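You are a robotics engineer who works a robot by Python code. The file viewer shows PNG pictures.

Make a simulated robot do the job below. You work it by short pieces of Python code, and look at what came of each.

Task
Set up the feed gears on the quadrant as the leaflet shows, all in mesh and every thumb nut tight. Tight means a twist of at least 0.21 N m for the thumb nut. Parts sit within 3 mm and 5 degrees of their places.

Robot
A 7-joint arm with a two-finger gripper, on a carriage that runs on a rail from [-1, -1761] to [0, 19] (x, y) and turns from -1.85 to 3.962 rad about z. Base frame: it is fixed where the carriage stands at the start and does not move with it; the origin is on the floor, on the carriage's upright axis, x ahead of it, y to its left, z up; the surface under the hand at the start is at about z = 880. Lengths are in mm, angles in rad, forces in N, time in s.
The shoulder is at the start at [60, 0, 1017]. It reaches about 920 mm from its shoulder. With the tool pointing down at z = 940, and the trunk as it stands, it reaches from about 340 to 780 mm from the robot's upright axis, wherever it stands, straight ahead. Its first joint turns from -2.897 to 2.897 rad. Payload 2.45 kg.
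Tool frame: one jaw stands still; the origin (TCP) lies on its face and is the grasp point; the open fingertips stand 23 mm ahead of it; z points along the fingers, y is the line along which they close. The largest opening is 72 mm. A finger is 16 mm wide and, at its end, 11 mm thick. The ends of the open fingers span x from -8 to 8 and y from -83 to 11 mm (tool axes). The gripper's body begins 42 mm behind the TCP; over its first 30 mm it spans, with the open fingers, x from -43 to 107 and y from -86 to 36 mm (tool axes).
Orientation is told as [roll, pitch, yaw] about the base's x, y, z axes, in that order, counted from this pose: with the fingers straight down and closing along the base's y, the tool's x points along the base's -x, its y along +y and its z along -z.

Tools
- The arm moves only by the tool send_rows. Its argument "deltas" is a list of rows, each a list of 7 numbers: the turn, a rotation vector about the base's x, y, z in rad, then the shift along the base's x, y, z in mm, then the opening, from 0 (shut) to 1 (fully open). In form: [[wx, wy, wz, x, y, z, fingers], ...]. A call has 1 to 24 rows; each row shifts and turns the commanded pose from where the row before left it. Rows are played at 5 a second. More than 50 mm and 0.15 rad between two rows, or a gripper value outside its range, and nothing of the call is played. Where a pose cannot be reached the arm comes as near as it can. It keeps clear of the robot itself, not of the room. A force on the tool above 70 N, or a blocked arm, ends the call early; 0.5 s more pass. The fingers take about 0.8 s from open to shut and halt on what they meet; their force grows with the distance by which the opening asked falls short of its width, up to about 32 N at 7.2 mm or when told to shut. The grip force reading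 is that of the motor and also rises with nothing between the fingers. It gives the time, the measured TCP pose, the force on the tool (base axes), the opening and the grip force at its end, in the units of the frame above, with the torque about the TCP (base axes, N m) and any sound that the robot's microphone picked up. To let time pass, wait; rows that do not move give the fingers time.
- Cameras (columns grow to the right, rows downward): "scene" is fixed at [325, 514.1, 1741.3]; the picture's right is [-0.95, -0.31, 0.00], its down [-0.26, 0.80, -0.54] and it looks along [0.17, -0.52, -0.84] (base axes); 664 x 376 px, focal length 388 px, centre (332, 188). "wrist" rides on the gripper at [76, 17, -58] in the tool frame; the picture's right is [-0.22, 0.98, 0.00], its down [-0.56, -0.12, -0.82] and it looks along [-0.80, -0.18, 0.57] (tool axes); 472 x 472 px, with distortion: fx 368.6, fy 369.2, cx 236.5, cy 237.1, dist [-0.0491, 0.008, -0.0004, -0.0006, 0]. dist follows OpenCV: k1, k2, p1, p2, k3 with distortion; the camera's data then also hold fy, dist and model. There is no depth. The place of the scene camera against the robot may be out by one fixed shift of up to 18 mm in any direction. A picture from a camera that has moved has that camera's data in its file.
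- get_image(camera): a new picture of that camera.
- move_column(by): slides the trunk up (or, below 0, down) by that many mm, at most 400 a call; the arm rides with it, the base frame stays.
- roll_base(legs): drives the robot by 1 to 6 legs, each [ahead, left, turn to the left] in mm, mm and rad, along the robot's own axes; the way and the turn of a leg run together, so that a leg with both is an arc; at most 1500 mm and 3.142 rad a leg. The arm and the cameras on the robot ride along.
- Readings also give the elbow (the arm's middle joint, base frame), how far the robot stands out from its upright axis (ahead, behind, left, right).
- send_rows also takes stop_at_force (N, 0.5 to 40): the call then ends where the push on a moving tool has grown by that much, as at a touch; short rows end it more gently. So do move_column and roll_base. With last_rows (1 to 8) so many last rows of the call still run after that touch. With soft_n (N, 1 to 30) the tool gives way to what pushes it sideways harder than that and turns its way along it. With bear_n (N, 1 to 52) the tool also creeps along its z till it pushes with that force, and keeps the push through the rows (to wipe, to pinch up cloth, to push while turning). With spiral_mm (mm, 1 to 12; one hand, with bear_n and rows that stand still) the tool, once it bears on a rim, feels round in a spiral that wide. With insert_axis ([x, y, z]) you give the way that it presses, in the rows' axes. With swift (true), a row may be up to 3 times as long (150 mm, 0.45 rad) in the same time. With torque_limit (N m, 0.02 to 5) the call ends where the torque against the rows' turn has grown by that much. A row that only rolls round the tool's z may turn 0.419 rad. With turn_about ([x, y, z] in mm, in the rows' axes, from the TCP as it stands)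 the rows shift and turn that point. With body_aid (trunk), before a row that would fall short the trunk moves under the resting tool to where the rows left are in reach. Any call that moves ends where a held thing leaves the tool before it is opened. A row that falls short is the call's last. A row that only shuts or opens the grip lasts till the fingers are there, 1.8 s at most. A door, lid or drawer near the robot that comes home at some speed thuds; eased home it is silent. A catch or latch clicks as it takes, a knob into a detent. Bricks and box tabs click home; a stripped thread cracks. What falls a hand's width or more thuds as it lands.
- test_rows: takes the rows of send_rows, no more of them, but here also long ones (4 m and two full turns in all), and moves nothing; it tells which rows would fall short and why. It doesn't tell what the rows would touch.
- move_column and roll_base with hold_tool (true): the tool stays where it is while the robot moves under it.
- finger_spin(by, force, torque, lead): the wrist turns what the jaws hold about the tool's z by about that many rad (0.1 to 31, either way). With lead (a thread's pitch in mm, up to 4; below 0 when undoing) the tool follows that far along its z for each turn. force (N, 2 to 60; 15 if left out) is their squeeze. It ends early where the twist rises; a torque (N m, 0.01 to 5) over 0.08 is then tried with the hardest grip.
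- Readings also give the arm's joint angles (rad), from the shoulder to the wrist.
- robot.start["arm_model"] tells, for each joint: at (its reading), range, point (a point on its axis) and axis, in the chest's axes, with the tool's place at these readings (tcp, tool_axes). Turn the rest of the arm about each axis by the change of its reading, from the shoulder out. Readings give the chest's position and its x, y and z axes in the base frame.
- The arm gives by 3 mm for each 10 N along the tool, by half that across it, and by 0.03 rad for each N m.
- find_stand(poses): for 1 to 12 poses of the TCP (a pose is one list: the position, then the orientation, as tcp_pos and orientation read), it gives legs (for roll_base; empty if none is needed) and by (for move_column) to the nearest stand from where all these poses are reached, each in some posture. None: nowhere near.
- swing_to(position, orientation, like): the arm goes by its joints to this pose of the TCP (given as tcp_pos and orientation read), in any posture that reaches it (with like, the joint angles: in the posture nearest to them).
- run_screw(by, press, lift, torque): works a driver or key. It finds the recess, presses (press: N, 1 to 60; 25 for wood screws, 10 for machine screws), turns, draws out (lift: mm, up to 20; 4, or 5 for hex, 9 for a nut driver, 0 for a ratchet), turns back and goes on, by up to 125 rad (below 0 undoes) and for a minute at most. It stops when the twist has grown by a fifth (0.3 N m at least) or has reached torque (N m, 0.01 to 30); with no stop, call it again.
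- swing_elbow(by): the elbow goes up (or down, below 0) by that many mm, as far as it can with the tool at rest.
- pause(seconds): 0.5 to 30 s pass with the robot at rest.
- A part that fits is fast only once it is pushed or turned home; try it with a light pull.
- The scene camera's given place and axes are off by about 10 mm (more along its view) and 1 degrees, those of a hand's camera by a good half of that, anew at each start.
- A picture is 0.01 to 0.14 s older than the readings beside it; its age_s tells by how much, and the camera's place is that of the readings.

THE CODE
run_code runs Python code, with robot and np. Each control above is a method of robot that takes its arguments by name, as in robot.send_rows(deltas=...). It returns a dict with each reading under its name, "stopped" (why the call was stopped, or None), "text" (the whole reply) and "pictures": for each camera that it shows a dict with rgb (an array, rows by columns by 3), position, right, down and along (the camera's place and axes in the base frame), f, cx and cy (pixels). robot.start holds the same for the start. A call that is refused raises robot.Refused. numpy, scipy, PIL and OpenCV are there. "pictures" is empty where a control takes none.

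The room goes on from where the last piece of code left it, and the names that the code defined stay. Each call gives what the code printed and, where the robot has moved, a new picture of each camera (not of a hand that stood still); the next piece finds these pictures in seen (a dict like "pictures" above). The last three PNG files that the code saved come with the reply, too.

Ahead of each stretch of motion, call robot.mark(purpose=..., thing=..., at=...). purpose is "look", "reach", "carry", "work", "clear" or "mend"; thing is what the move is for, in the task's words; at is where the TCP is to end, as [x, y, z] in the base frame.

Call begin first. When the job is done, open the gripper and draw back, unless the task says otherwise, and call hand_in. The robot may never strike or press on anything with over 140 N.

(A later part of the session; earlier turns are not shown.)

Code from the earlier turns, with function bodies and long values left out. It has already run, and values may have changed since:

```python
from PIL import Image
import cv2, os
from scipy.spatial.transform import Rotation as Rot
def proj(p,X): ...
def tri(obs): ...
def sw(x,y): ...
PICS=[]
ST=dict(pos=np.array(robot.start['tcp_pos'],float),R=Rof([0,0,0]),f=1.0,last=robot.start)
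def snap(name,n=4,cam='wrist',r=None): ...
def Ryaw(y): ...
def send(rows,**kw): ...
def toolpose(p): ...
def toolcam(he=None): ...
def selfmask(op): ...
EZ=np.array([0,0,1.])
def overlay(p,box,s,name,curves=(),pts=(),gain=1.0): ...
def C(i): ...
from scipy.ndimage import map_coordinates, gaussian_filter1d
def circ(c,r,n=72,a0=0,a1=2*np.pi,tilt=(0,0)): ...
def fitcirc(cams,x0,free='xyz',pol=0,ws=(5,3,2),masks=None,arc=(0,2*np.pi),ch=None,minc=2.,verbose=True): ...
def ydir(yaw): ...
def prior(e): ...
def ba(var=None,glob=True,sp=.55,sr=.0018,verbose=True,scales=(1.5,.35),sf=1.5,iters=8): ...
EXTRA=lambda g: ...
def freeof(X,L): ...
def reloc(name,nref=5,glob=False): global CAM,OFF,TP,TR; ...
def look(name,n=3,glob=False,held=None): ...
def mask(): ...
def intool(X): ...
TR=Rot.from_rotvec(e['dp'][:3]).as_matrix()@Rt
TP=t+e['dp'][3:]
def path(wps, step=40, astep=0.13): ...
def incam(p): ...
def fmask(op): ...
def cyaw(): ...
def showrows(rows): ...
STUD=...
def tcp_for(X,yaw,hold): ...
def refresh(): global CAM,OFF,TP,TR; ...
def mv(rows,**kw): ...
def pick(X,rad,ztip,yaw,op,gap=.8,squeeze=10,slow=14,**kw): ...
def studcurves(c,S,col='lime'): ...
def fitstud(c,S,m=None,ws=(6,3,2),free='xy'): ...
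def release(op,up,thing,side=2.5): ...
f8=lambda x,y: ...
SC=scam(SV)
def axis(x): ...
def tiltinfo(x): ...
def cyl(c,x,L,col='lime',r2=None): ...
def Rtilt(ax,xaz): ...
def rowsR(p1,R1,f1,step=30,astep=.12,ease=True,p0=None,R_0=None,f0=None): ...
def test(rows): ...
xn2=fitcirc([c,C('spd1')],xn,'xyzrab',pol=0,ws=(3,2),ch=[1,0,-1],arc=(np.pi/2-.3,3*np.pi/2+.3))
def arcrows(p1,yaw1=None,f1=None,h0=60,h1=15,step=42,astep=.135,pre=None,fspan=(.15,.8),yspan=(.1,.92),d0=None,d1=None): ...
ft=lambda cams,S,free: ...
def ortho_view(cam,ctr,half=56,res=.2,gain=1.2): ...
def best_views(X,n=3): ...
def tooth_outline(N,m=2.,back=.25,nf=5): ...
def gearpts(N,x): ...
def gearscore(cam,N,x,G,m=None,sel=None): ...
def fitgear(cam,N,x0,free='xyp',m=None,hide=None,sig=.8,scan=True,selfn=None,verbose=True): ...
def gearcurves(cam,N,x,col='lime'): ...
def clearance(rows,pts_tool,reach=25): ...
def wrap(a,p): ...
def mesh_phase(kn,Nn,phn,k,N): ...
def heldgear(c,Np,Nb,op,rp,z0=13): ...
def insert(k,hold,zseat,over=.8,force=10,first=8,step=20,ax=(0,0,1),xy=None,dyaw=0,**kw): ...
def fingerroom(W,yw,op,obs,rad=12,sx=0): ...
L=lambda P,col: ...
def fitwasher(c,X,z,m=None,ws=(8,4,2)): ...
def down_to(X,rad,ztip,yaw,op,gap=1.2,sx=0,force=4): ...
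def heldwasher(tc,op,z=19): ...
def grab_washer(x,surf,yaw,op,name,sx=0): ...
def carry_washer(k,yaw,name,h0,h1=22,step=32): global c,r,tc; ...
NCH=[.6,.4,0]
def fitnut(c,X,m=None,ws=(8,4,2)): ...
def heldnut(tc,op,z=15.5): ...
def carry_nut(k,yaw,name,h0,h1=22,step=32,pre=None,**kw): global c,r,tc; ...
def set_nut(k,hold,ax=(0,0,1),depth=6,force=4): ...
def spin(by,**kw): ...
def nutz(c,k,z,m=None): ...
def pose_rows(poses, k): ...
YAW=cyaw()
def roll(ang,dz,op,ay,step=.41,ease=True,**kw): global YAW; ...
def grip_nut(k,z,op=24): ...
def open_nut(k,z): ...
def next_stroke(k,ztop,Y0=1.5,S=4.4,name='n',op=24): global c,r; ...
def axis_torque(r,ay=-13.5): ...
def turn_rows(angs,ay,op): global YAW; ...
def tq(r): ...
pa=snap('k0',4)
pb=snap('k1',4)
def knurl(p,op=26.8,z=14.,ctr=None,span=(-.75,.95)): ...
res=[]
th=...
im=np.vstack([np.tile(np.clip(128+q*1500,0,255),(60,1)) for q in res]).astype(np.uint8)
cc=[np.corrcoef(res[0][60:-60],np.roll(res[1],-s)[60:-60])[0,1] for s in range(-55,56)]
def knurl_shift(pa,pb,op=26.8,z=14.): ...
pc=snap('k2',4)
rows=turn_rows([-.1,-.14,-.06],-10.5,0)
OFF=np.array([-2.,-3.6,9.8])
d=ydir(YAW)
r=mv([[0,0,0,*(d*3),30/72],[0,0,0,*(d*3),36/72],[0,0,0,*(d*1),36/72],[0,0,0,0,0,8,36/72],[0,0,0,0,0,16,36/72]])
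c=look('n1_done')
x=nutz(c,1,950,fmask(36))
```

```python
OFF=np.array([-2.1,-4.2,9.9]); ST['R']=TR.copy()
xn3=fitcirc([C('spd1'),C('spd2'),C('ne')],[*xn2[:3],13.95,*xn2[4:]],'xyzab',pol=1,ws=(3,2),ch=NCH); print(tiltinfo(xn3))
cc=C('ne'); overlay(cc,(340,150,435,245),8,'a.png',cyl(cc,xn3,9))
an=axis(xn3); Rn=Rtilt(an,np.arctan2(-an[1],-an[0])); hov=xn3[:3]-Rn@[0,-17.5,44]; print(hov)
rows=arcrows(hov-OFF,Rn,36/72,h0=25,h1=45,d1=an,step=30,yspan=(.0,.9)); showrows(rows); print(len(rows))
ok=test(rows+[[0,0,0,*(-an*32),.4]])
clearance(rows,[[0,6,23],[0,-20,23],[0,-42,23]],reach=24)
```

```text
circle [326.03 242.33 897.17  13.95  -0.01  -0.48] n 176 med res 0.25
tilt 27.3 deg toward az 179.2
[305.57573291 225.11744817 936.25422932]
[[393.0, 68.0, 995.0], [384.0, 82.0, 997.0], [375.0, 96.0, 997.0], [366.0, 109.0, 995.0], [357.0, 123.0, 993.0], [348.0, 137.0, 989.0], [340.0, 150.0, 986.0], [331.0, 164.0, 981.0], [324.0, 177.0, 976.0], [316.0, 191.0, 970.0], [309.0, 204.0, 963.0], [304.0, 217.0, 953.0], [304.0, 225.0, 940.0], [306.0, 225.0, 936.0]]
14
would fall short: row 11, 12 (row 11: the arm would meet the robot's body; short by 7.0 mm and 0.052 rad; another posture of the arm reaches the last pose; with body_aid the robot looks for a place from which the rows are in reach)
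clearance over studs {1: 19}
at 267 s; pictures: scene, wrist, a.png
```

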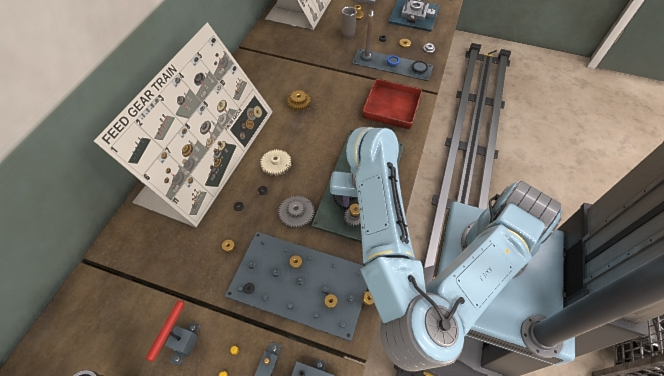

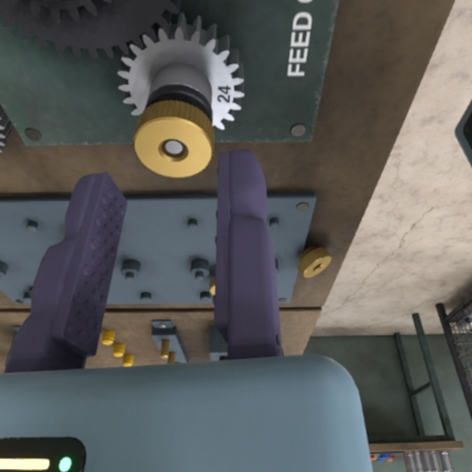

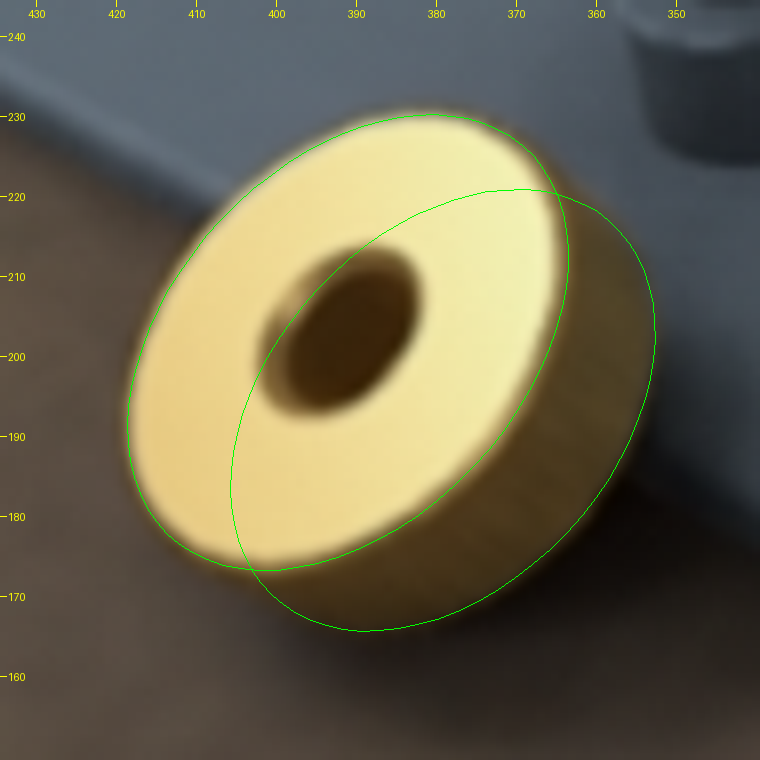

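```python
Rn2=Rtilt(an,np.arctan2(an[1],an[0])); hov2=xn3[:3]-Rn2@[0,-17.5,44]; print(hov2)
g2=xn3[:3]-Rn2@[0,-15,15]
box=np.array([[x,y,z] for x in(62,107) for y in(0,36) for z in(-42,-75)]); print((g2+box@Rn2.T).round(0).tolist())
def unwind_rows(p1,R1,yaw1,f1,h0=25,h1=45,d1=None,d0=None,step=40,astep=.135,tspan=(.55,1.),yspan=(0,.9),pre=None,fspan=(.15,.8)):
    # like arcrows, but the heading runs from YAW to yaw1 unwrapped, and tilts fade out/in
    rows=[];p0=ST['pos'].copy();f0=ST['f'];R_0=ST['R']
    for q in (pre or []): rows.append([0,0,0,*(np.array(q)-p0),f0]); p0=np.array(q,float)
    p1=np.array(p1,float); t=np.linspace(0,1,400)[:,None]; c1=p0+h0*(EZ if d0 is None else np.array(d0)); c2=p1+h1*(EZ if d1 is None else np.array(d1))
    P=(1-t)**3*p0+3*(1-t)**2*t*c1+3*(1-t)*t**2*c2+t**3*p1
    s=np.r_[0,np.cumsum(np.linalg.norm(np.diff(P,axis=0),axis=1))]; u=s/s[-1]
    w0=Rot.from_matrix(R_0@Ryaw(YAW).T).as_rotvec(); w1=Rot.from_matrix(R1@Ryaw(yaw1).T).as_rotvec()
    def Rat(u):
        a=np.clip((u-yspan[0])/(yspan[1]-yspan[0]),0,1); b=np.clip((u-tspan[0])/(tspan[1]-tspan[0]),0,1); b0=np.clip(1-u/.45,0,1)
        return Rot.from_rotvec(w1*b+w0*b0).as_matrix()@Ryaw(YAW+(yaw1-YAW)*a)
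    Rs=[Rat(v) for v in u]; da=np.array([Rot.from_matrix(Rs[i+1]@Rs[i].T).magnitude() for i in range(399)])
    cost=np.r_[0,np.cumsum(np.maximum(np.diff(s)/step,da/astep))]
    n=max(1,int(np.ceil(cost[-1]-.25))); wt=np.ones(n+2); wt[0]=wt[-2]=.55; wt[-1]=.15; cs=np.cumsum(wt)/wt.sum()*cost[-1]
    pp,Rp=p0,R_0
    for cc in cs:
        q=np.array([np.interp(cc,cost,P[:,k]) for k in range(3)]); uu=np.interp(cc,cost,u); R=Rat(uu)
        rows.append([*Rot.from_matrix(R@Rp.T).as_rotvec(),*(q-pp),f0+(f1-f0)*np.clip((uu-fspan[0])/(fspan[1]-fspan[0]),0,1)]); pp,Rp=q,R
    return rows
y2=float(np.arctan2(-an[1],-an[0])); print(YAW,y2)
rows=unwind_rows(hov2-OFF,Rn2,y2,36/72,h0=40,h1=60,d1=an,astep=.24,yspan=(0,.8),tspan=(.6,.97)); showrows(rows); print(len(rows))
ok=test(rows+[[0,0,0,*(-an*32),.4]])
```

```text
[306.06599862 260.11401428 936.25422932]
[[245.0, 258.0, 919.0], [230.0, 259.0, 949.0], [245.0, 294.0, 919.0], [230.0, 295.0, 949.0], [205.0, 259.0, 899.0], [190.0, 259.0, 928.0], [206.0, 295.0, 899.0], [190.0, 295.0, 928.0]]
-4.521185307179586 -0.01400804997771007
[[396.0, 65.0, 995.0], [391.0, 72.0, 1001.0], [386.0, 81.0, 1004.0], [381.0, 90.0, 1005.0], [376.0, 99.0, 1006.0], [370.0, 109.0, 1006.0], [365.0, 118.0, 1005.0], [360.0, 127.0, 1004.0], [355.0, 136.0, 1003.0], [350.0, 146.0, 1001.0], [345.0, 155.0, 999.0], [340.0, 164.0, 997.0], [335.0, 173.0, 995.0], [330.0, 182.0, 992.0], [326.0, 191.0, 989.0], [322.0, 200.0, 986.0], [317.0, 209.0, 983.0], [313.0, 218.0, 979.0], [310.0, 227.0, 974.0], [303.0, 248.0, 960.0], [304.0, 259.0, 942.0], [306.0, 260.0, 936.0]]
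22
every row is in reach
at 267 s; pictures: scene, wrist
```

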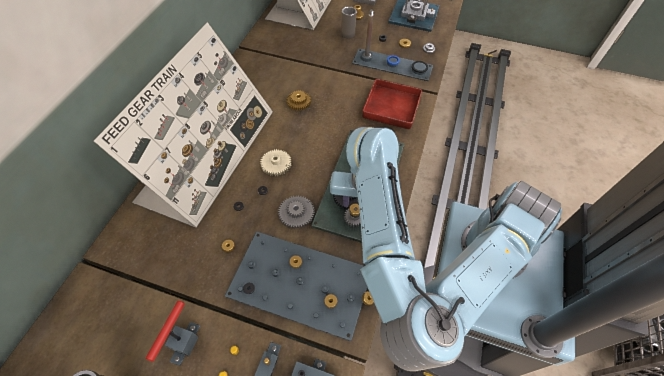

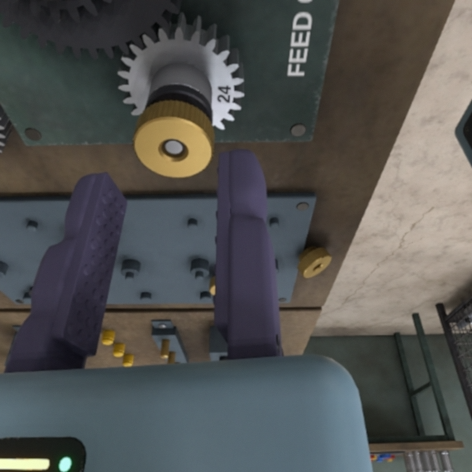

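```python
robot.mark(purpose='reach',thing='thumb nut',at=g2.tolist())
r=mv(rows,swift=True); YAW=y2; print(r['joint angles'],r['elbow'])
c=look('nd')
x3=fitcirc([c],xn3,'xyz',pol=1,masks=[mask()],ws=(6,3,2),ch=NCH)
x4=fitcirc([c,C('spd1'),C('ne'),C('spd2')],xn3,'xyzab',pol=1,ws=(3,2),masks=[mask(),None,None,None],ch=NCH); print(tiltinfo(x4)); print(intool(x3[:3]),intool(x4[:3]),axis(x4)@TR)
x5=fitcirc([c],x3,'xyzab',pol=1,masks=[mask()],ws=(2,2),ch=NCH); print(intool(x5[:3]),axis(x5)@TR)
overlay(c,(100,60,280,220),5,'a.png',cyl(c,x4,9))
```

```text
t 272.7 tcp [306.3, 260.6, 935.5] aim [306.1 260.1 936.3] ori [0.0, -0.474, -0.016] F [-0.1, 0.7, 0.1] T [-0.01, -0.01, 0.0] op 35.6 g 0.1 {}
[-1.799, 0.49, -0.953, 2.482, 0.037, 0.093, 0.897] [41.9, 212.2, 1363.3]
  nd tcp [305.6  259.7  935.61] -prior [-0.31 -0.68 -0.1 ] sd [0.21 0.1  0.13] -cmd [-2.57 -4.62  9.26]
  matches 36 inl 0.86 med 0.53
  tilt vs cmd [-0.0001  0.0031 -0.0025]
circle [324.64 242.89 897.49  13.95  -0.01  -0.48] n 68 med res 0.16
circle [325.82 242.57 897.01  13.95  -0.01  -0.48] n 260 med res 0.31
tilt 27.7 deg toward az 178.5
[  0.22676249 -16.4872471   42.7385512 ] [ -0.60537516 -16.78561568  43.70973739] [ 0.00891967  0.00455919 -0.99994983]
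circle [325.43 242.65 897.1   13.95   0.01  -0.49] n 68 med res 0.1
[ -0.30734276 -16.71229595  43.45316431] [ 0.01988326 -0.01507178 -0.9996887 ]
at 273 s; pictures: scene, wrist, a.png
```

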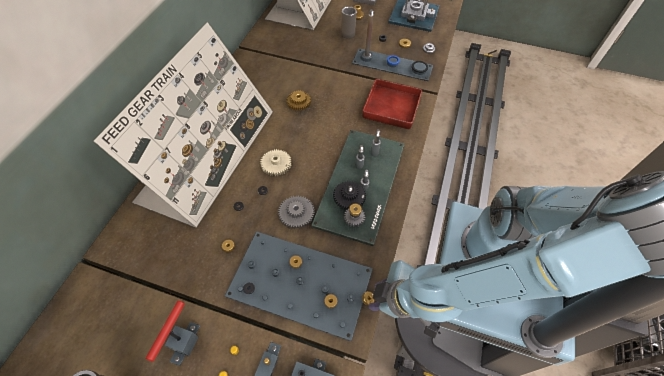

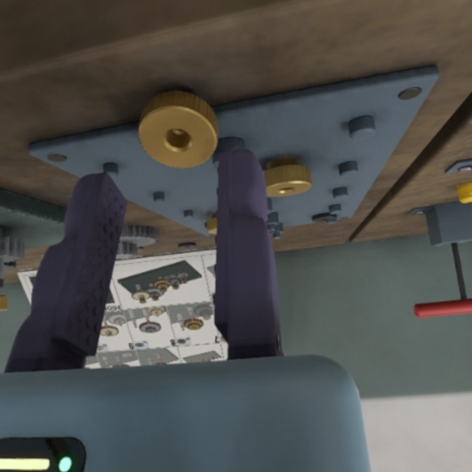

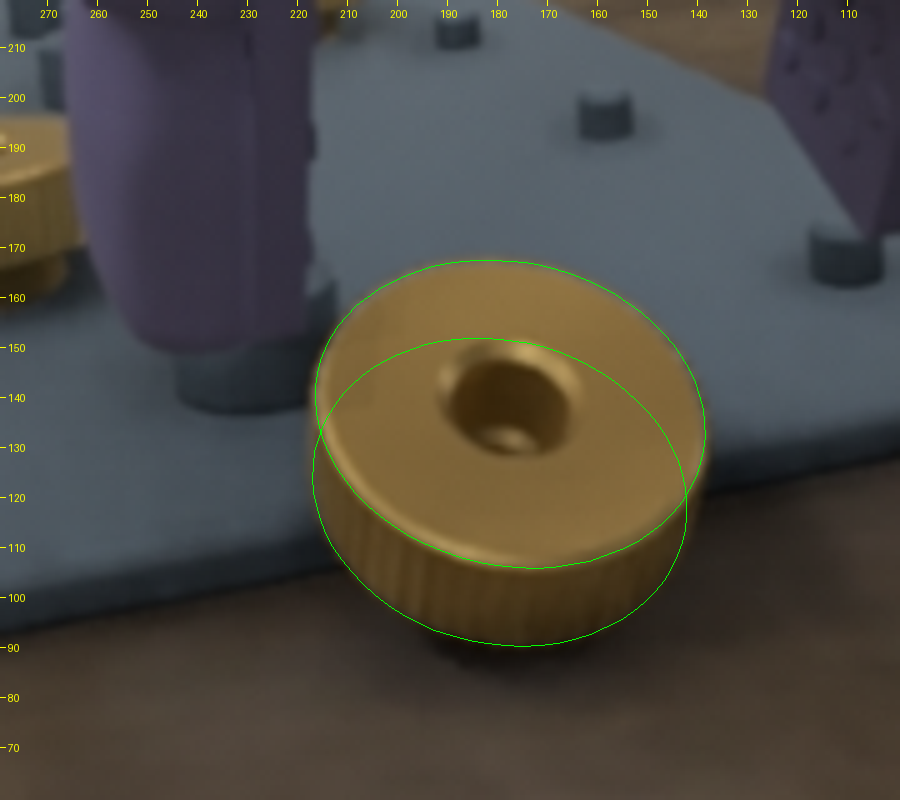

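```python
q=intool(x5[:3]); d=TR@(q-[0,-15.0,15.0]); d1=TR@np.array([q[0],q[1]+15.0,12]); d2=d-d1
r=mv([[0,0,0,*d1,35.6/72],[0,0,0,*(d2*.6),35.6/72],[0,0,0,*(d2*.3),35.6/72],[0,0,0,*(d2*.1),35.6/72]],stop_at_force=5)
assert not r['stopped']
p=snap('tmp',2); PICS.pop(); xt=fitcirc([incam(p)],[0,-15,15,13.95],'xy',pol=1,masks=[fmask(35.6)],ws=(8,4,2),ch=NCH); xt=fitcirc([incam(p)],xt,'xyz',pol=1,masks=[fmask(35.6)],ws=(2,2),ch=NCH)
assert abs(xt[0])<3 and -17.5<xt[1]<-13 and 12<xt[2]<18.5
r=mv([[0,0,0,0,0,0,19/72]]); assert 25<r['opening']<30
yaw=1.5
a,b=carry_nut(2,yaw,'nd_h',h0=130,h1=25,pre=[(ST['pos']+an*10+[0,0,3],None)],yspan=(.05,.9)); YAW=yaw
```

```text
t 274.4 tcp [318.3, 259.1, 912.2] aim [318.8 257.8 910.4] ori [0.0, -0.472, -0.018] F [0.5, 0.6, 0.7] T [0.0, 0.01, 0.0] op 35.6 g 0.0 {}
circle [  1.56 -15.53  15.    13.95   0.     0.  ] n 57 med res 0.22
circle [  1.51 -15.55  15.05  13.95   0.     0.  ] n 57 med res 0.21
t 275.1 tcp [318.4, 258.6, 912.2] aim [318.8 257.8 910.4] ori [0.0, -0.472, -0.018] F [-0.4, 0.1, 0.0] T [-0.01, -0.02, -0.01] op 26.7 g 26.1 {}
[[314.0, 258.0, 922.0], [315.0, 256.0, 940.0], [319.0, 249.0, 961.0], [325.0, 235.0, 979.0], [333.0, 218.0, 993.0], [342.0, 198.0, 1003.0], [352.0, 178.0, 1010.0], [362.0, 157.0, 1014.0], [372.0, 136.0, 1017.0], [382.0, 114.0, 1018.0], [392.0, 93.0, 1017.0], [402.0, 72.0, 1016.0], [412.0, 51.0, 1013.0], [423.0, 27.0, 1007.0], [429.0, 13.0, 999.0], [430.0, 11.0, 995.0]]
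every row is in reach
clearance over studs {1: 33, 2: 15}
t 278.6 tcp [429.9, 11.8, 996.0] aim [430.1  11.3 995. ] ori [-0.007, 0.001, 1.498] F [-0.5, 0.1, -0.6] T [0.0, -0.01, 0.0] op 26.7 g 26.3 {}
[-0.597, 0.291, -0.663, 2.213, 0.058, 0.826, -1.967]
  nd_h tcp [430.26  11.87 995.93] -prior [1.16 0.01 0.29] sd [0.16 0.16 0.23] -cmd [-2.44 -4.03 10.19]
  matches 179 inl 0.73 med 0.5
  tilt vs cmd [ 0.0004 -0.0048 -0.0012]
circle [  1.61 -12.52  15.5   13.95   0.     0.  ] n 47 med res 0.42
circle [  4.01 -11.34  12.71  13.95   0.     0.  ] n 52 med res 0.36
circle [ -0.99 -13.85  17.67  13.95   0.02  -0.07] n 55 med res 0.11
tilt 4.3 deg toward az -165.5
at 279 s; pictures: scene, wrist, a.png
```

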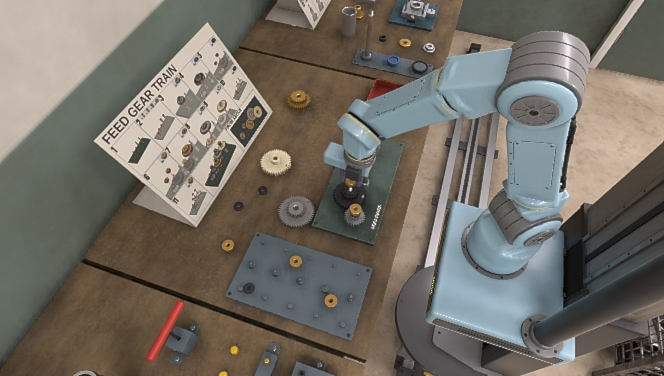

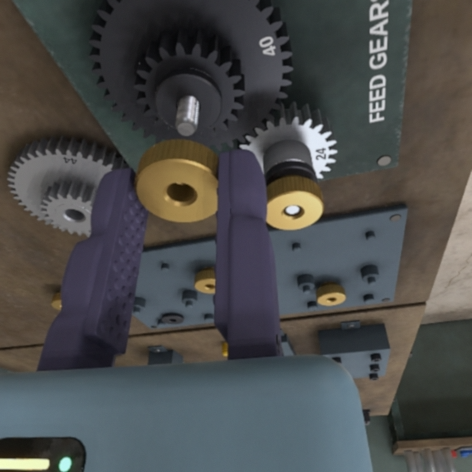

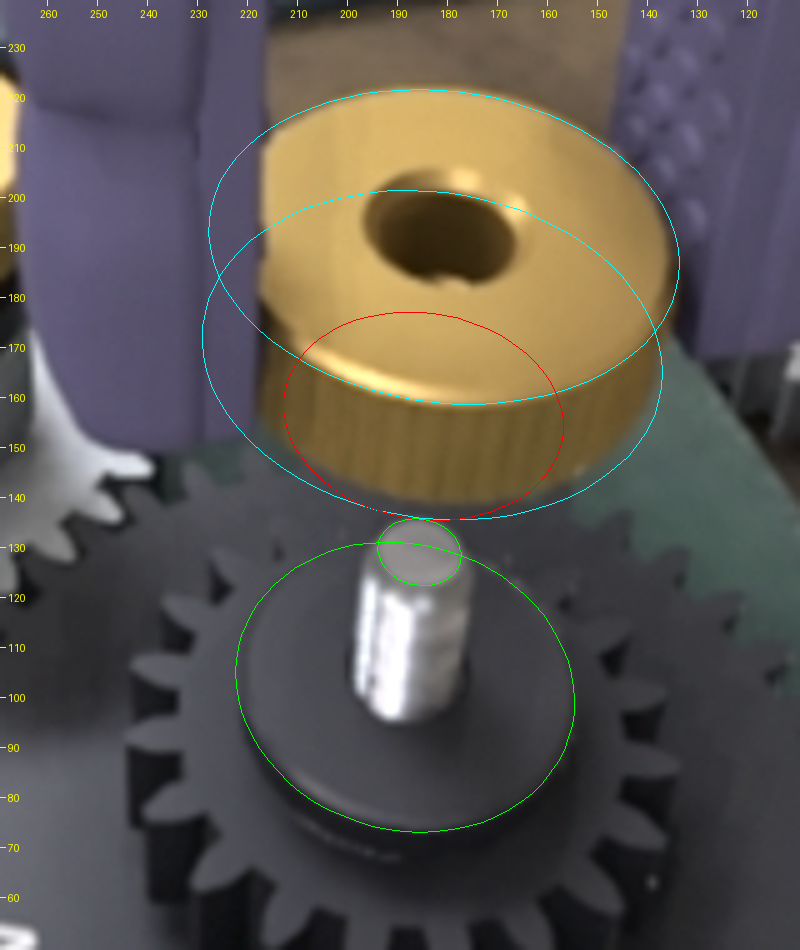

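```python
_send=send
def send(rows,**kw):
    A=np.array(rows,float); cs=np.cumsum(A[:,3:6],0).round(1); A[:,3:6]=np.diff(np.r_[np.zeros((1,3)),cs],axis=0)
    return _send(A.tolist(),**kw)
def set_nut(k,hold,ax=(0,0,1),depth=11,force=4):
    a=TR@(np.array(ax,float)/np.linalg.norm(ax)); w=np.cross(a,-EZ); dR=Rot.from_rotvec(w).as_matrix()
    part=TP+dR@TR@hold; d=np.r_[STUD[k][:2]-part[:2],0]; h=part[2]-STUD[k][2]; print('corr',d.round(2),'rot',w.round(4),'gap',round(h,1))
    rows=[[*w,*(d-[0,0,h*.5]),ST['f']],[0,0,0,0,0,-(h*.5-2),ST['f']]]+[[0,0,0,0,0,-3,ST['f']]]*3+[[0,0,0,0,0,-1.3,ST['f']]]*int(np.ceil((depth-7)/1.3))
    return mv(rows,stop_at_force=force)
HOLD=np.array([-.1,-13.3,31.7])
r=set_nut(2,HOLD,ax=(-.04,0,1))
c=look('nd_t',held=(15,13,33)); print('bottom below tip',(TP+TR@HOLD-STUD[2]).round(2))
a,b=heldnut(incam(PICS[-1]['pic']),r['opening'])
overlay(c,(110,70,270,240),5,'a.png',gain=1.2)
```

```text
corr [0.65 0.54 0.  ] rot [-0.0402  0.0076  0.    ] gap 15.3
STOPPED: stopped in row 5: the force on the tool changed by as much as was asked; the commanded pose now lies on the row's line, as far along as the tool got
t 280.2 tcp [431.0, 12.2, 979.7] aim [431.   12.2 979.7] ori [0.002, 0.044, 1.499] F [-0.8, -0.2, -0.2] T [0.0, 0.0, 0.0] op 26.7 g 26.3 {}
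  nd_t tcp [431.73  12.45 979.56] -prior [ 0.69 -0.28 -0.17] sd [0.07 0.05 0.07] -cmd [-1.71 -3.78 10.05]
  matches 503 inl 0.67 med 0.53
  tilt vs cmd [ 0.    -0.003 -0.001]
bottom below tip [ 0.75  0.02 -1.15]
circle [  1.61 -12.53  15.5   13.95   0.     0.  ] n 45 med res 0.41
circle [  4.07 -11.31  12.63  13.95   0.     0.  ] n 51 med res 0.33
circle [ -0.94 -13.79  17.6   13.95   0.02  -0.07] n 55 med res 0.1
tilt 4.2 deg toward az -164.6
at 280 s; pictures: scene, wrist, a.png
```

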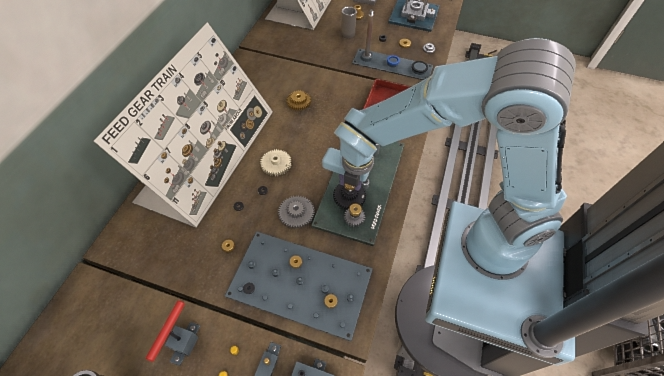

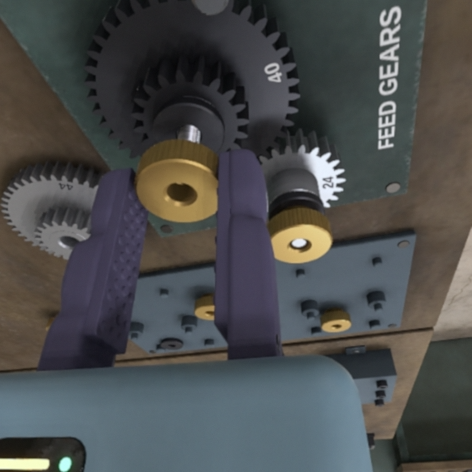

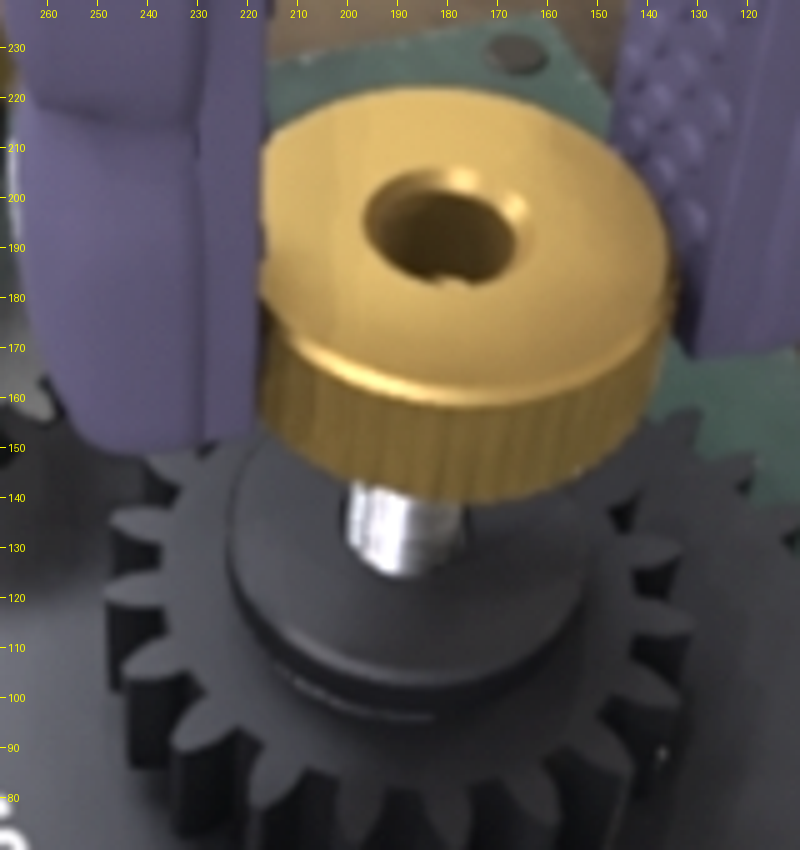

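```python
r=mv([[0,0,0,-.9,0,-.5,ST['f']]]+[[0,0,0,0,0,-2,ST['f']]]*3+[[0,0,0,0,0,-1.3,ST['f']]]*3,stop_at_force=7)
c=look('nd_t2',held=(15,13,33)); print('bottom below tip',(TP+TR@HOLD-STUD[2]).round(2))
a,b=heldnut(incam(PICS[-1]['pic']),r['opening'])
overlay(c,(110,70,270,240),5,'a.png',gain=1.2)
```

```text
STOPPED: stopped in row 6: the force on the tool changed by as much as was asked; the commanded pose now lies on the row's line, as far along as the tool got
t 282.0 tcp [430.4, 12.2, 972.0] aim [430.4  12.2 972. ] ori [0.002, 0.044, 1.499] F [-0.6, -0.3, 0.0] T [0.02, 0.01, -0.03] op 26.7 g 26.2 {}
  nd_t2 tcp [431.09  12.46 971.34] -prior [ 0.97 -0.13 -0.34] sd [0.05 0.04 0.05] -cmd [-1.02 -3.52  9.39]
  matches 835 inl 0.54 med 0.76
  tilt vs cmd [-0.     -0.0025 -0.0021]
bottom below tip [ 0.1   0.01 -9.37]
circle [  1.97 -12.51  15.5   13.95   0.     0.  ] n 52 med res 0.71
circle [  3.95 -11.54  13.21  13.95   0.     0.  ] n 50 med res 0.32
circle [ -0.95 -13.87  18.03  13.95   0.01  -0.07] n 55 med res 0.1
tilt 4.2 deg toward az -170.8
at 282 s; pictures: scene, wrist, a.png
```

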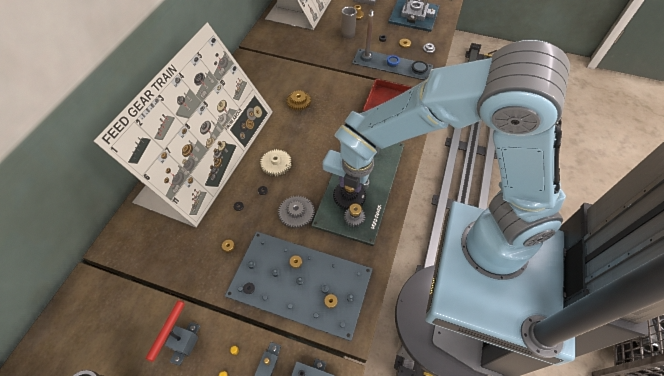

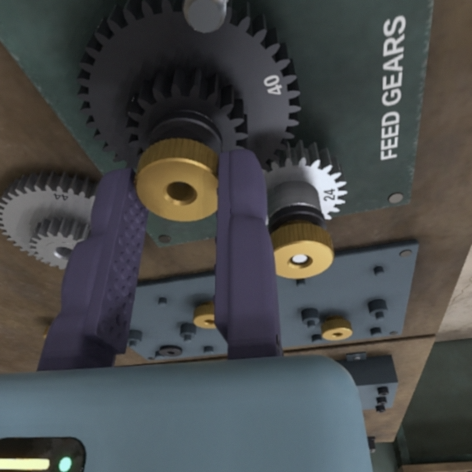

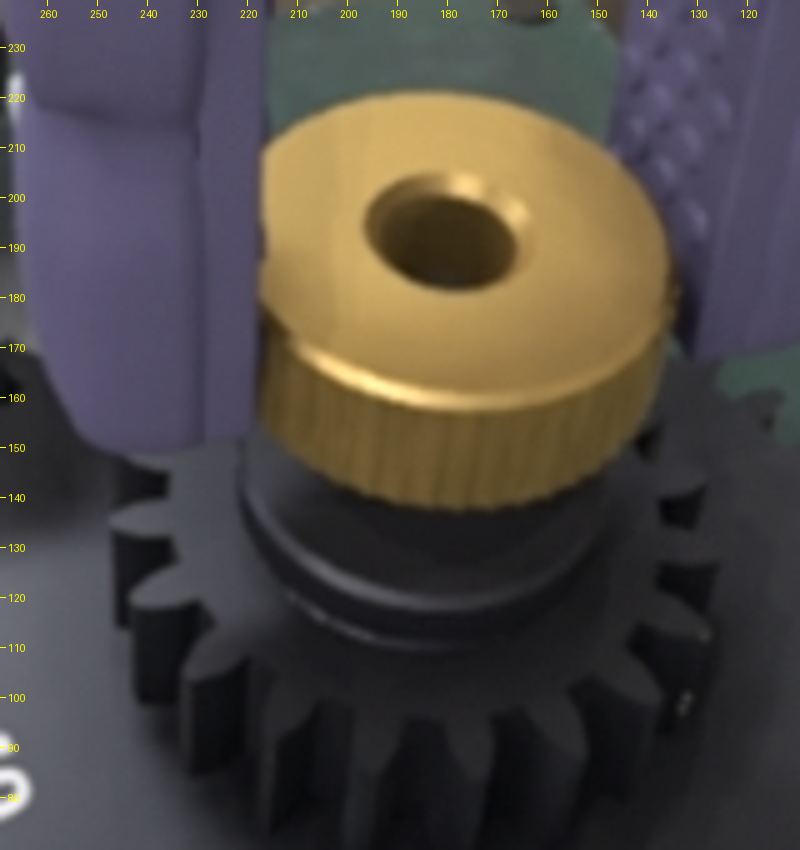

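```python
def roll(ang,dz,op,ay,step=.2,ease=True,ax=0.,az=0.,quiet=False,**kw):
    global YAW
    n=int(np.ceil(abs(ang)/step-1e-6)); wt=np.ones(n)
    if ease and n>2: wt=np.r_[.5,np.ones(n-1),.5]
    wt=wt/wt.sum(); dzs=np.diff(np.r_[0,(np.cumsum(wt)*dz).round(1)])
    rows=[[0.,0.,float(ang*a),0.,0.,float(s),op/72] for a,s in zip(wt,dzs)]
    ta=ST['R']@np.array([ax,ay,az]); ta[2]=0; piv=ST['pos']+ta
    r=robot.send_rows(deltas=rows,turn_about=[float(v) for v in ta],**kw); ST['last']=r; ST['f']=op/72
    da=ang
    if r['stopped']:
        print('STOPPED:',r['stopped']); da=wrap(r['orientation'][2]-YAW-ang/2,2*np.pi)+ang/2
    Q=Rot.from_rotvec([0,0,da]).as_matrix(); YAW+=da; ST['R']=Q@ST['R']; ST['pos']=piv+[0,0,dzs.sum()*da/ang]-Q@ta
    t=r['ft_torque'][2]+np.cross(-(Q@ta)/1000,r['contact_force'])[2]
    print('t',r['clock'],'yaw %.2f'%YAW,'tcp',r['tcp_pos'],'aim',(ST['pos']+OFF).round(1),'F',r['contact_force'],'Tz',r['ft_torque'][2],'axis torque %.3f'%t,'op',r['opening'],'g',r['grasp_force'],'j7',r['joint angles'][6])
    extra=[l for l in r['text'].split('\n') if 'sound' in l or 'heard' in l or 'click' in l or 'crack' in l]
    if extra: print(extra)
    return r
def nut_look(k,ztop,op,name):
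    global c
    p=snap(name,2); e=PICS[-1]; e['cmd']=ST['pos'].copy(); e['pen']=60
    m=selfmask(op); cv2.fillPoly(m,[cv2.convexHull(proj(toolcam(),np.r_[circ([0,-op/2,13],16),circ([0,-op/2,35],16)]).astype(np.int32))],0); e['mask']=m
    keep=OFF.copy(); c=reloc(name,nref=3); OFF[:]=keep+(OFF-keep)*[.4,.4,.7]
    x=fitcirc([c],[*STUD[k][:2],ztop,13.95],'z',pol=1,masks=[fmask(op)],ws=(8,4,2),ch=NCH,verbose=False); q=intool(x[:3])
    print('   nut top above tip %.2f'%(x[2]-STUD[k][2]),'in tool',q.round(1)); return x[2],q
def grip_nut(k,z,op=19):
    return mv(pose_rows([(YAW,0,-15.2,z,31),(YAW,0,-13.5,z,op)],k)+[[0,0,0,0,0,0,op/72]])
def next_stroke(k,ztop,Y0=2.0,S=5.3,name='n'):
    global r
    open_nut(k,ztop+15.5)
    roll(Y0-YAW,0,36,-18,step=.32,swift=True)
    z,q=nut_look(k,ztop,36,name)
    assert abs(q[0])<3 and abs(q[1]+18)<3 and abs(z-ztop)<2,(q,z)
    grip_nut(k,z+15.5)
    r=roll(-S,-S/2/np.pi*1.25,19,-13.5,step=.231,swift=True,torque_limit=.2)
    return z-(Y0-YAW)/2/np.pi*1.25
robot.mark(purpose='work',thing='thumb nut',at=(TP-[0,0,5.5]).tolist())
YAW=cyaw(); zt=(TP+TR@[.5,-13.3,16.3])[2]; print(zt)
OFF[:2]=[-1.5,-3.6]
r=roll(-4.7,-.9,19,-13.35,ax=.2,az=24,step=.21,swift=True,torque_limit=.2); zt-=.9
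assert not r['stopped']
zt=next_stroke(2,zt,name='n2_0'); print('== top about',round(zt-STUD[2][2],2))
```

```text
955.0450151144556
t 287.2 yaw -3.20 tcp [442.3, -2.8, 970.8] aim [441.8  -2.9 970.4] F [-0.4, 0.5, -1.1] Tz 0.05 axis torque 0.044 op 26.7 g 26.2 j7 1.407
t 288.5 tcp [444.1, -8.6, 970.0] aim [443.1  -7.7 969.6] ori [0.001, 0.003, 3.076] F [0.1, -0.5, 0.1] T [0.0, 0.01, 0.01] op 35.5 g 0.0 {}
t 292.5 yaw 2.00 tcp [427.6, 3.1, 970.4] aim [427.8   2.8 969.6] F [-0.2, 0.1, 0.2] Tz -0.02 axis torque -0.023 op 35.5 g 0.1 j7 -2.424
  n2_0 tcp [428.17   3.55 970.19] -prior [0.55 0.88 0.49] sd [0.12 0.08 0.12] -cmd [-1.09 -2.86  9.94]
  matches 256 inl 0.84 med 0.3
   nut top above tip 5.37 in tool [  0.3 -17.2  15.9]
t 293.1 tcp [431.3, 4.4, 969.7] aim [431.8   4.7 969.8] ori [-0.007, 0.004, 1.999] F [0.4, 0.5, 2.8] T [0.02, -0.01, 0.02] op 27.1 g 27.2 {}
t 298.3 yaw -3.30 tcp [441.8, -1.7, 969.4] aim [442.   -3.  968.7] F [-1.8, 1.8, -0.1] Tz 0.03 axis torque 0.002 op 27.0 g 26.9 j7 1.482
== top about 4.32
at 298 s; pictures: scene, wrist
```

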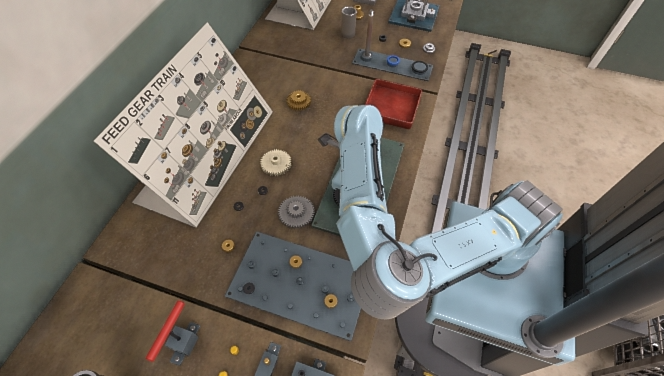

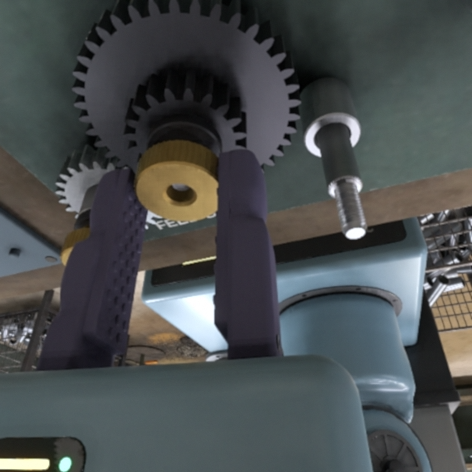

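```python
for i in range(1,6):
    t0=ST['last']['clock']; zt=next_stroke(2,zt,name='n2_%d'%i); print('== top about',round(zt-STUD[2][2],2))
    if r['stopped'] or zt-STUD[2][2]<.5 or r['ft_torque'][2]>.12: break
```

```text
t 299.3 tcp [440.9, -7.8, 968.5] aim [441.3  -7.5 968.8] ori [-0.007, 0.002, 2.982] F [0.0, 0.2, -0.5] T [0.01, -0.02, 0.0] op 36.0 g 0.0 {}
t 303.4 yaw 2.00 tcp [426.9, 2.5, 968.7] aim [427.7   2.8 968.8] F [0.4, -0.3, -0.2] Tz 0.01 axis torque 0.018 op 36.0 g 0.1 j7 -2.442
  n2_1 tcp [428.11   2.1  968.83] -prior [ 1.47 -0.35  0.1 ] sd [0.08 0.06 0.07] -cmd [-0.97 -3.97  9.78]
  matches 411 inl 0.81 med 0.4
   nut top above tip 4.34 in tool [ -0.7 -18.   15.5]
t 304.2 tcp [431.6, 5.9, 969.9] aim [431.8   4.7 968.8] ori [-0.003, 0.0, 2.003] F [0.5, 0.1, 0.9] T [0.0, -0.01, 0.0] op 26.6 g 31.5 {}
t 310.2 yaw -3.30 tcp [442.3, -2.7, 968.4] aim [441.9  -3.  967.7] F [3.8, -0.9, 0.3] Tz 0.0 axis torque 0.053 op 26.6 g 31.0 j7 1.489
== top about 3.29
t 311.6 tcp [440.1, -6.9, 968.4] aim [441.2  -7.5 967.8] ori [-0.007, 0.005, 2.985] F [-0.9, 0.3, -1.4] T [-0.01, -0.02, -0.02] op 36.5 g 0.0 {}
t 315.6 yaw 2.00 tcp [425.9, 4.2, 968.4] aim [427.7   2.8 967.8] F [-0.3, 0.2, 0.5] Tz -0.01 axis torque -0.016 op 36.5 g 0.0 j7 -2.428
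  n2_2 tcp [427.42   2.71 967.73] -prior [ 1.35 -0.12 -0.19] sd [0.06 0.05 0.06] -cmd [-1.48 -3.64  9.68]
  matches 418 inl 0.91 med 0.25
   nut top above tip 3.07 in tool [  0.  -18.3  15.7]
t 316.7 tcp [432.9, 5.2, 969.0] aim [431.8   4.6 967.6] ori [-0.004, 0.005, 1.998] F [-0.2, 0.8, 2.0] T [0.02, 0.02, -0.05] op 26.8 g 31.5 {}
t 321.9 yaw -3.30 tcp [441.7, -2.4, 966.4] aim [441.9  -3.1 966.5] F [-0.2, 0.6, 1.7] Tz 0.03 axis torque 0.026 op 26.8 g 31.4 j7 1.497
== top about 2.02
t 323.0 tcp [441.6, -6.6, 966.9] aim [441.2  -7.5 966.6] ori [-0.003, 0.005, 2.987] F [-1.1, -0.1, 0.0] T [-0.02, -0.01, 0.01] op 35.7 g 0.0 {}
t 327.0 yaw 2.00 tcp [425.7, 4.1, 965.9] aim [427.7   2.8 966.6] F [-0.3, -0.7, 0.0] Tz 0.02 axis torque 0.029 op 35.7 g 0.0 j7 -2.431
  n2_3 tcp [427.35   1.92 966.12] -prior [ 1.55 -1.   -0.25] sd [0.06 0.04 0.05] -cmd [-1.67 -4.5   9.27]
  matches 552 inl 0.83 med 0.35
   nut top above tip 1.80 in tool [ -0.6 -18.7  15.3]
t 327.6 tcp [431.2, 4.1, 967.4] aim [431.9   4.7 966.3] ori [-0.004, 0.005, 2.004] F [2.6, 1.7, 0.8] T [-0.01, -0.01, 0.0] op 26.8 g 25.6 {}
STOPPED: stopped in row 21: the torque grew by the amount asked; the commanded pose is now the measured one
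t 333.2 yaw -2.52 tcp [452.6, 0.1, 966.3] aim [452.   -0.7 965.3] F [2.6, -1.4, 0.1] Tz -0.1 axis torque -0.082 op 26.4 g 31.6 j7 0.927
== top about 0.9
at 333 s; pictures: scene, wrist
```

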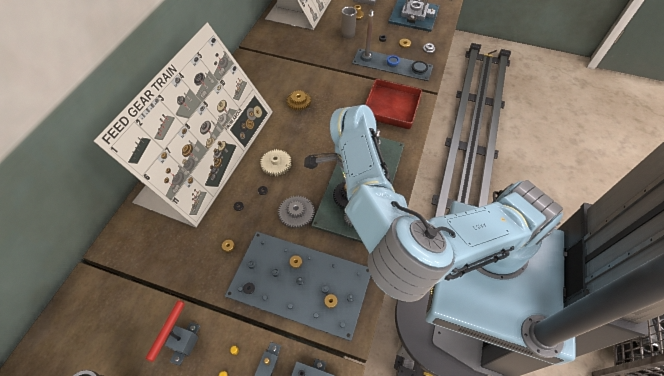

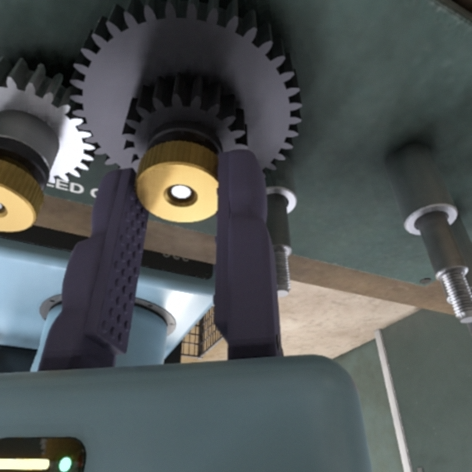

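```python
def snug(target=.27,ang=.65):
    r=robot.pause(seconds=.5); b=r['ft_torque'][2]; print('baseline',b,round(axis_torque(r),3))
    pa=snap('k',3); PICS.pop()
    r=roll(-ang,0,0,-13.4,step=.11,ease=False,torque_limit=float(np.clip(target-b,.15,.4)))
    pb=snap('k',3); PICS.pop(); knurl_shift(pa,pb,z=15.5); return r
r=snug()
```

```text
baseline -0.06 -0.05
t 336.9 yaw -3.17 tcp [443.7, -2.7, 966.1] aim [443.8  -3.2 965.3] F [0.6, -2.9, 0.3] Tz 0.16 axis torque 0.169 op 26.6 g 32.0 j7 1.403
centres [  0.6  -13.05] [ -0.14 -13.1 ] amp [0.015 0.011] knurl shift in hand 0.044 hand turned 0.641 nut turned (mod .131) 0.030
at 337 s; pictures: scene, wrist
```

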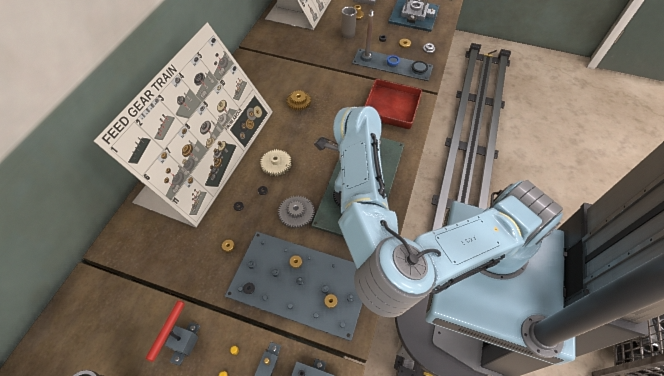

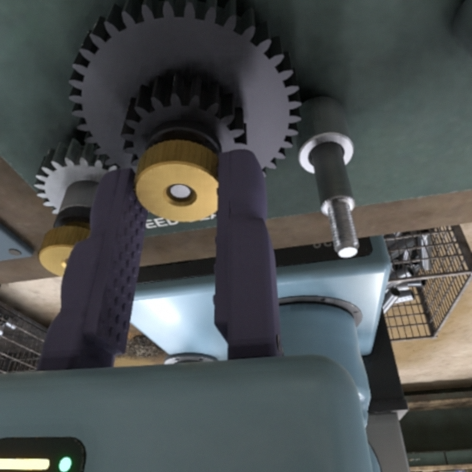

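```python
def firm_turn(lean=6.,angs=(-.08,-.13,-.13,-.1)):
    global YAW
    pa=snap('k',3); PICS.pop()
    d=-ydir(YAW)*lean; p0=ST['pos'].copy(); ST['pos']=p0+d; rows=turn_rows(angs,-13.4+lean,0); ST['pos']=p0
    r=mv([[0,0,0,*(d/2),0],[0,0,0,*(d/2),0]]+rows); t=tq(r)
    pb=snap('k',3); PICS.pop(); knurl_shift(pa,pb,z=15.5); return r
r=firm_turn()
```

```text
t 338.4 tcp [439.6, -1.5, 966.3] aim [440.9   3.6 965.3] ori [0.014, 0.006, 2.68] F [-4.1, -17.6, 0.1] T [-0.34, 0.06, 0.17] op 26.6 g 31.6 {}
   axis torque 0.229 force in tool [ 4.4 17.5 -0.1]
centres [ -0.14 -13.11] [ -0.69 -12.81] amp [0.011 0.01 ] knurl shift in hand -0.029 hand turned 0.439 nut turned (mod .131) 0.018
at 338 s; pictures: scene, wrist
```

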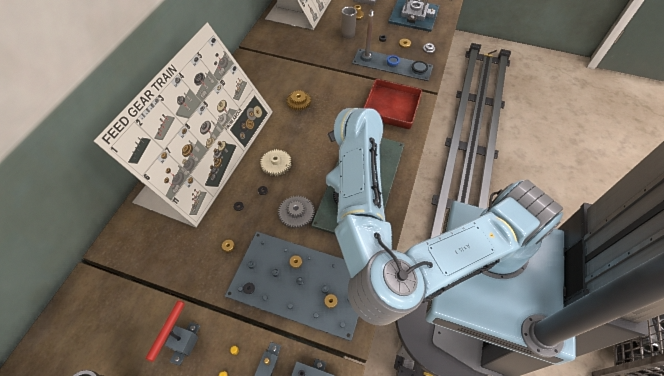

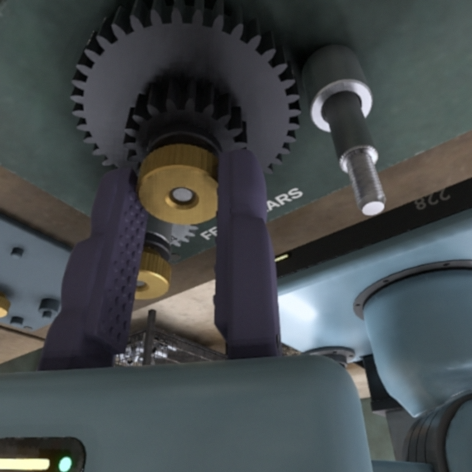

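```python
def leave_nut(lean=6.):
    robot.mark(purpose='clear',thing='thumb nut',at=(ST['pos']+OFF+[0,0,24]).tolist()); d=ydir(YAW)
    return mv([[0,0,0,*(d*lean),26/72],[0,0,0,*(d*2),36/72],[0,0,0,*(d*2.5),36/72],[0,0,0,0,0,8,36/72],[0,0,0,0,0,16,36/72]])
r=leave_nut()
c=look('n2_done'); x=nutz(c,2,950,fmask(36))
pin2=fitgear(c,20,[*STUD[2][:2],928.6],'xyp',m=mask(),hide=([*STUD[2][:2],950],15)); big2=fitgear(c,40,[*STUD[2][:2],914.6],'xyp',m=mask(),hide=([*STUD[2][:2],940],23))
X,_=tri([(SC,*sw(435,105)),(C('w2'),471-628/2,471-313/2),(C('w3'),471-169/2,471-246/2)]); print(X,_)
gbr=fitgear(C('start'),24,[*X[:2],904.7],'xyp',m=selfmask(72))
X=gbr[:3]; yaw=wrap(gbr[3]+np.pi/24,np.pi/12); print(yaw)
tgt=X+[0,0,46]+ydir(yaw)*30
robot.mark(purpose='reach',thing='brass gear',at=(X+[0,0,14]+ydir(yaw)*27).tolist())
rows=unwind_rows(tgt-OFF,Ryaw(yaw),yaw,62/72,h0=60,h1=70,astep=.24,yspan=(.02,.88)); showrows(rows); print(len(rows))
assert clearance(rows,[[0,6,23],[0,-20,23],[0,-45,23],[0,-60,23],[95,17,-42]])>8
assert test(rows+[[0,0,0,0,0,-34,.8]])
r=mv(rows,swift=True); YAW=yaw
c=look('g3')
gp=fitgear(c,24,[*X[:2],904.7],'xyp',m=mask()); gp2=fitgear(c,24,gp,'xyzp',m=mask(),scan=False); gB=fitgear(c,36,[*gp[:2],890.7],'xyp',m=mask(),hide=(gp[:3],27))
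overlay(c,(10,0,290,230),4,'a.png',gearcurves(c,24,gp)+gearcurves(c,36,gB,'red'))
```

```text
t 339.8 tcp [435.8, -5.0, 990.4] aim [436.1  -5.7 989.3] ori [0.0, 0.004, 2.674] F [0.6, -0.2, 0.2] T [-0.01, 0.01, -0.04] op 35.8 g 0.1 {}
  n2_done tcp [435.45  -4.85 990.45] -prior [-0.06  0.22 -0.56] sd [0.23 0.18 0.25] -cmd [-2.06 -3.12 10.53]
  matches 108 inl 0.75 med 0.58
  tilt vs cmd [-0.003  -0.0042  0.0044]
circle [444.1   10.3  949.88  13.95   0.     0.  ] n 68 med res 0.64
circle [443.66  10.22 949.56  13.95   0.     0.01] n 72 med res 0.1
top above tip 0.88 tilt 0.4 deg toward az -29.4 in tool [  0.67 -17.45  40.56]
gear 20 [443.575  10.416 928.6     0.123   0.      0.   ] phase/pitch 0.392 score 0.401 n 162 scan 0.093..0.337
gear 40 [443.545  10.491 914.6     0.124   0.      0.   ] phase/pitch 0.787 score 0.425 n 251 scan 0.101..0.313
[ 695.46075326 -280.4552593   904.82047819] [0.23, 1.42, 1.42]
gear 24 [ 697.267 -281.247  904.7      0.151    0.       0.   ] phase/pitch 0.578 score 0.230 n 111 scan 0.057..0.150
0.020478521832903468
[[440.0, -10.0, 1003.0], [454.0, -23.0, 1013.0], [469.0, -37.0, 1018.0], [485.0, -51.0, 1021.0], [500.0, -66.0, 1022.0], [516.0, -81.0, 1023.0], [531.0, -95.0, 1022.0], [547.0, -110.0, 1021.0], [562.0, -124.0, 1020.0], [578.0, -139.0, 1018.0], [593.0, -154.0, 1015.0], [608.0, -168.0, 1011.0], [624.0, -182.0, 1007.0], [639.0, -197.0, 1002.0], [654.0, -211.0, 996.0], [668.0, -224.0, 988.0], [687.0, -242.0, 973.0], [696.0, -251.0, 956.0], [697.0, -251.0, 951.0]]
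19
clearance over studs {2: 22}
every row is in reach
t 344.0 tcp [696.8, -250.2, 950.3] aim [ 696.7 -251.3  950.7] ori [0.0, 0.005, 0.019] F [0.3, -0.5, 0.1] T [-0.01, 0.02, 0.01] op 62.1 g 0.0 {}
  g3 tcp [ 697.89 -250.39  950.48] -prior [0.05 0.39 0.56] sd [0.12 0.11 0.19] -cmd [-0.83 -2.25 10.26]
  matches 97 inl 0.96 med 0.19
  tilt vs cmd [ 0.0022  0.0049 -0.0022]
gear 24 [ 697.128 -281.1    904.7      0.15     0.       0.   ] phase/pitch 0.572 score 0.289 n 286 scan 0.059..0.280
gear 24 [ 697.746 -281.491  903.857    0.15     0.       0.   ] phase/pitch 0.573 score 0.294 n 286 
gear 36 [ 697.113 -281.068  890.7      0.063    0.       0.   ] phase/pitch 0.361 score 0.349 n 268 scan 0.072..0.343
at 344 s; pictures: scene, wrist, a.png
```

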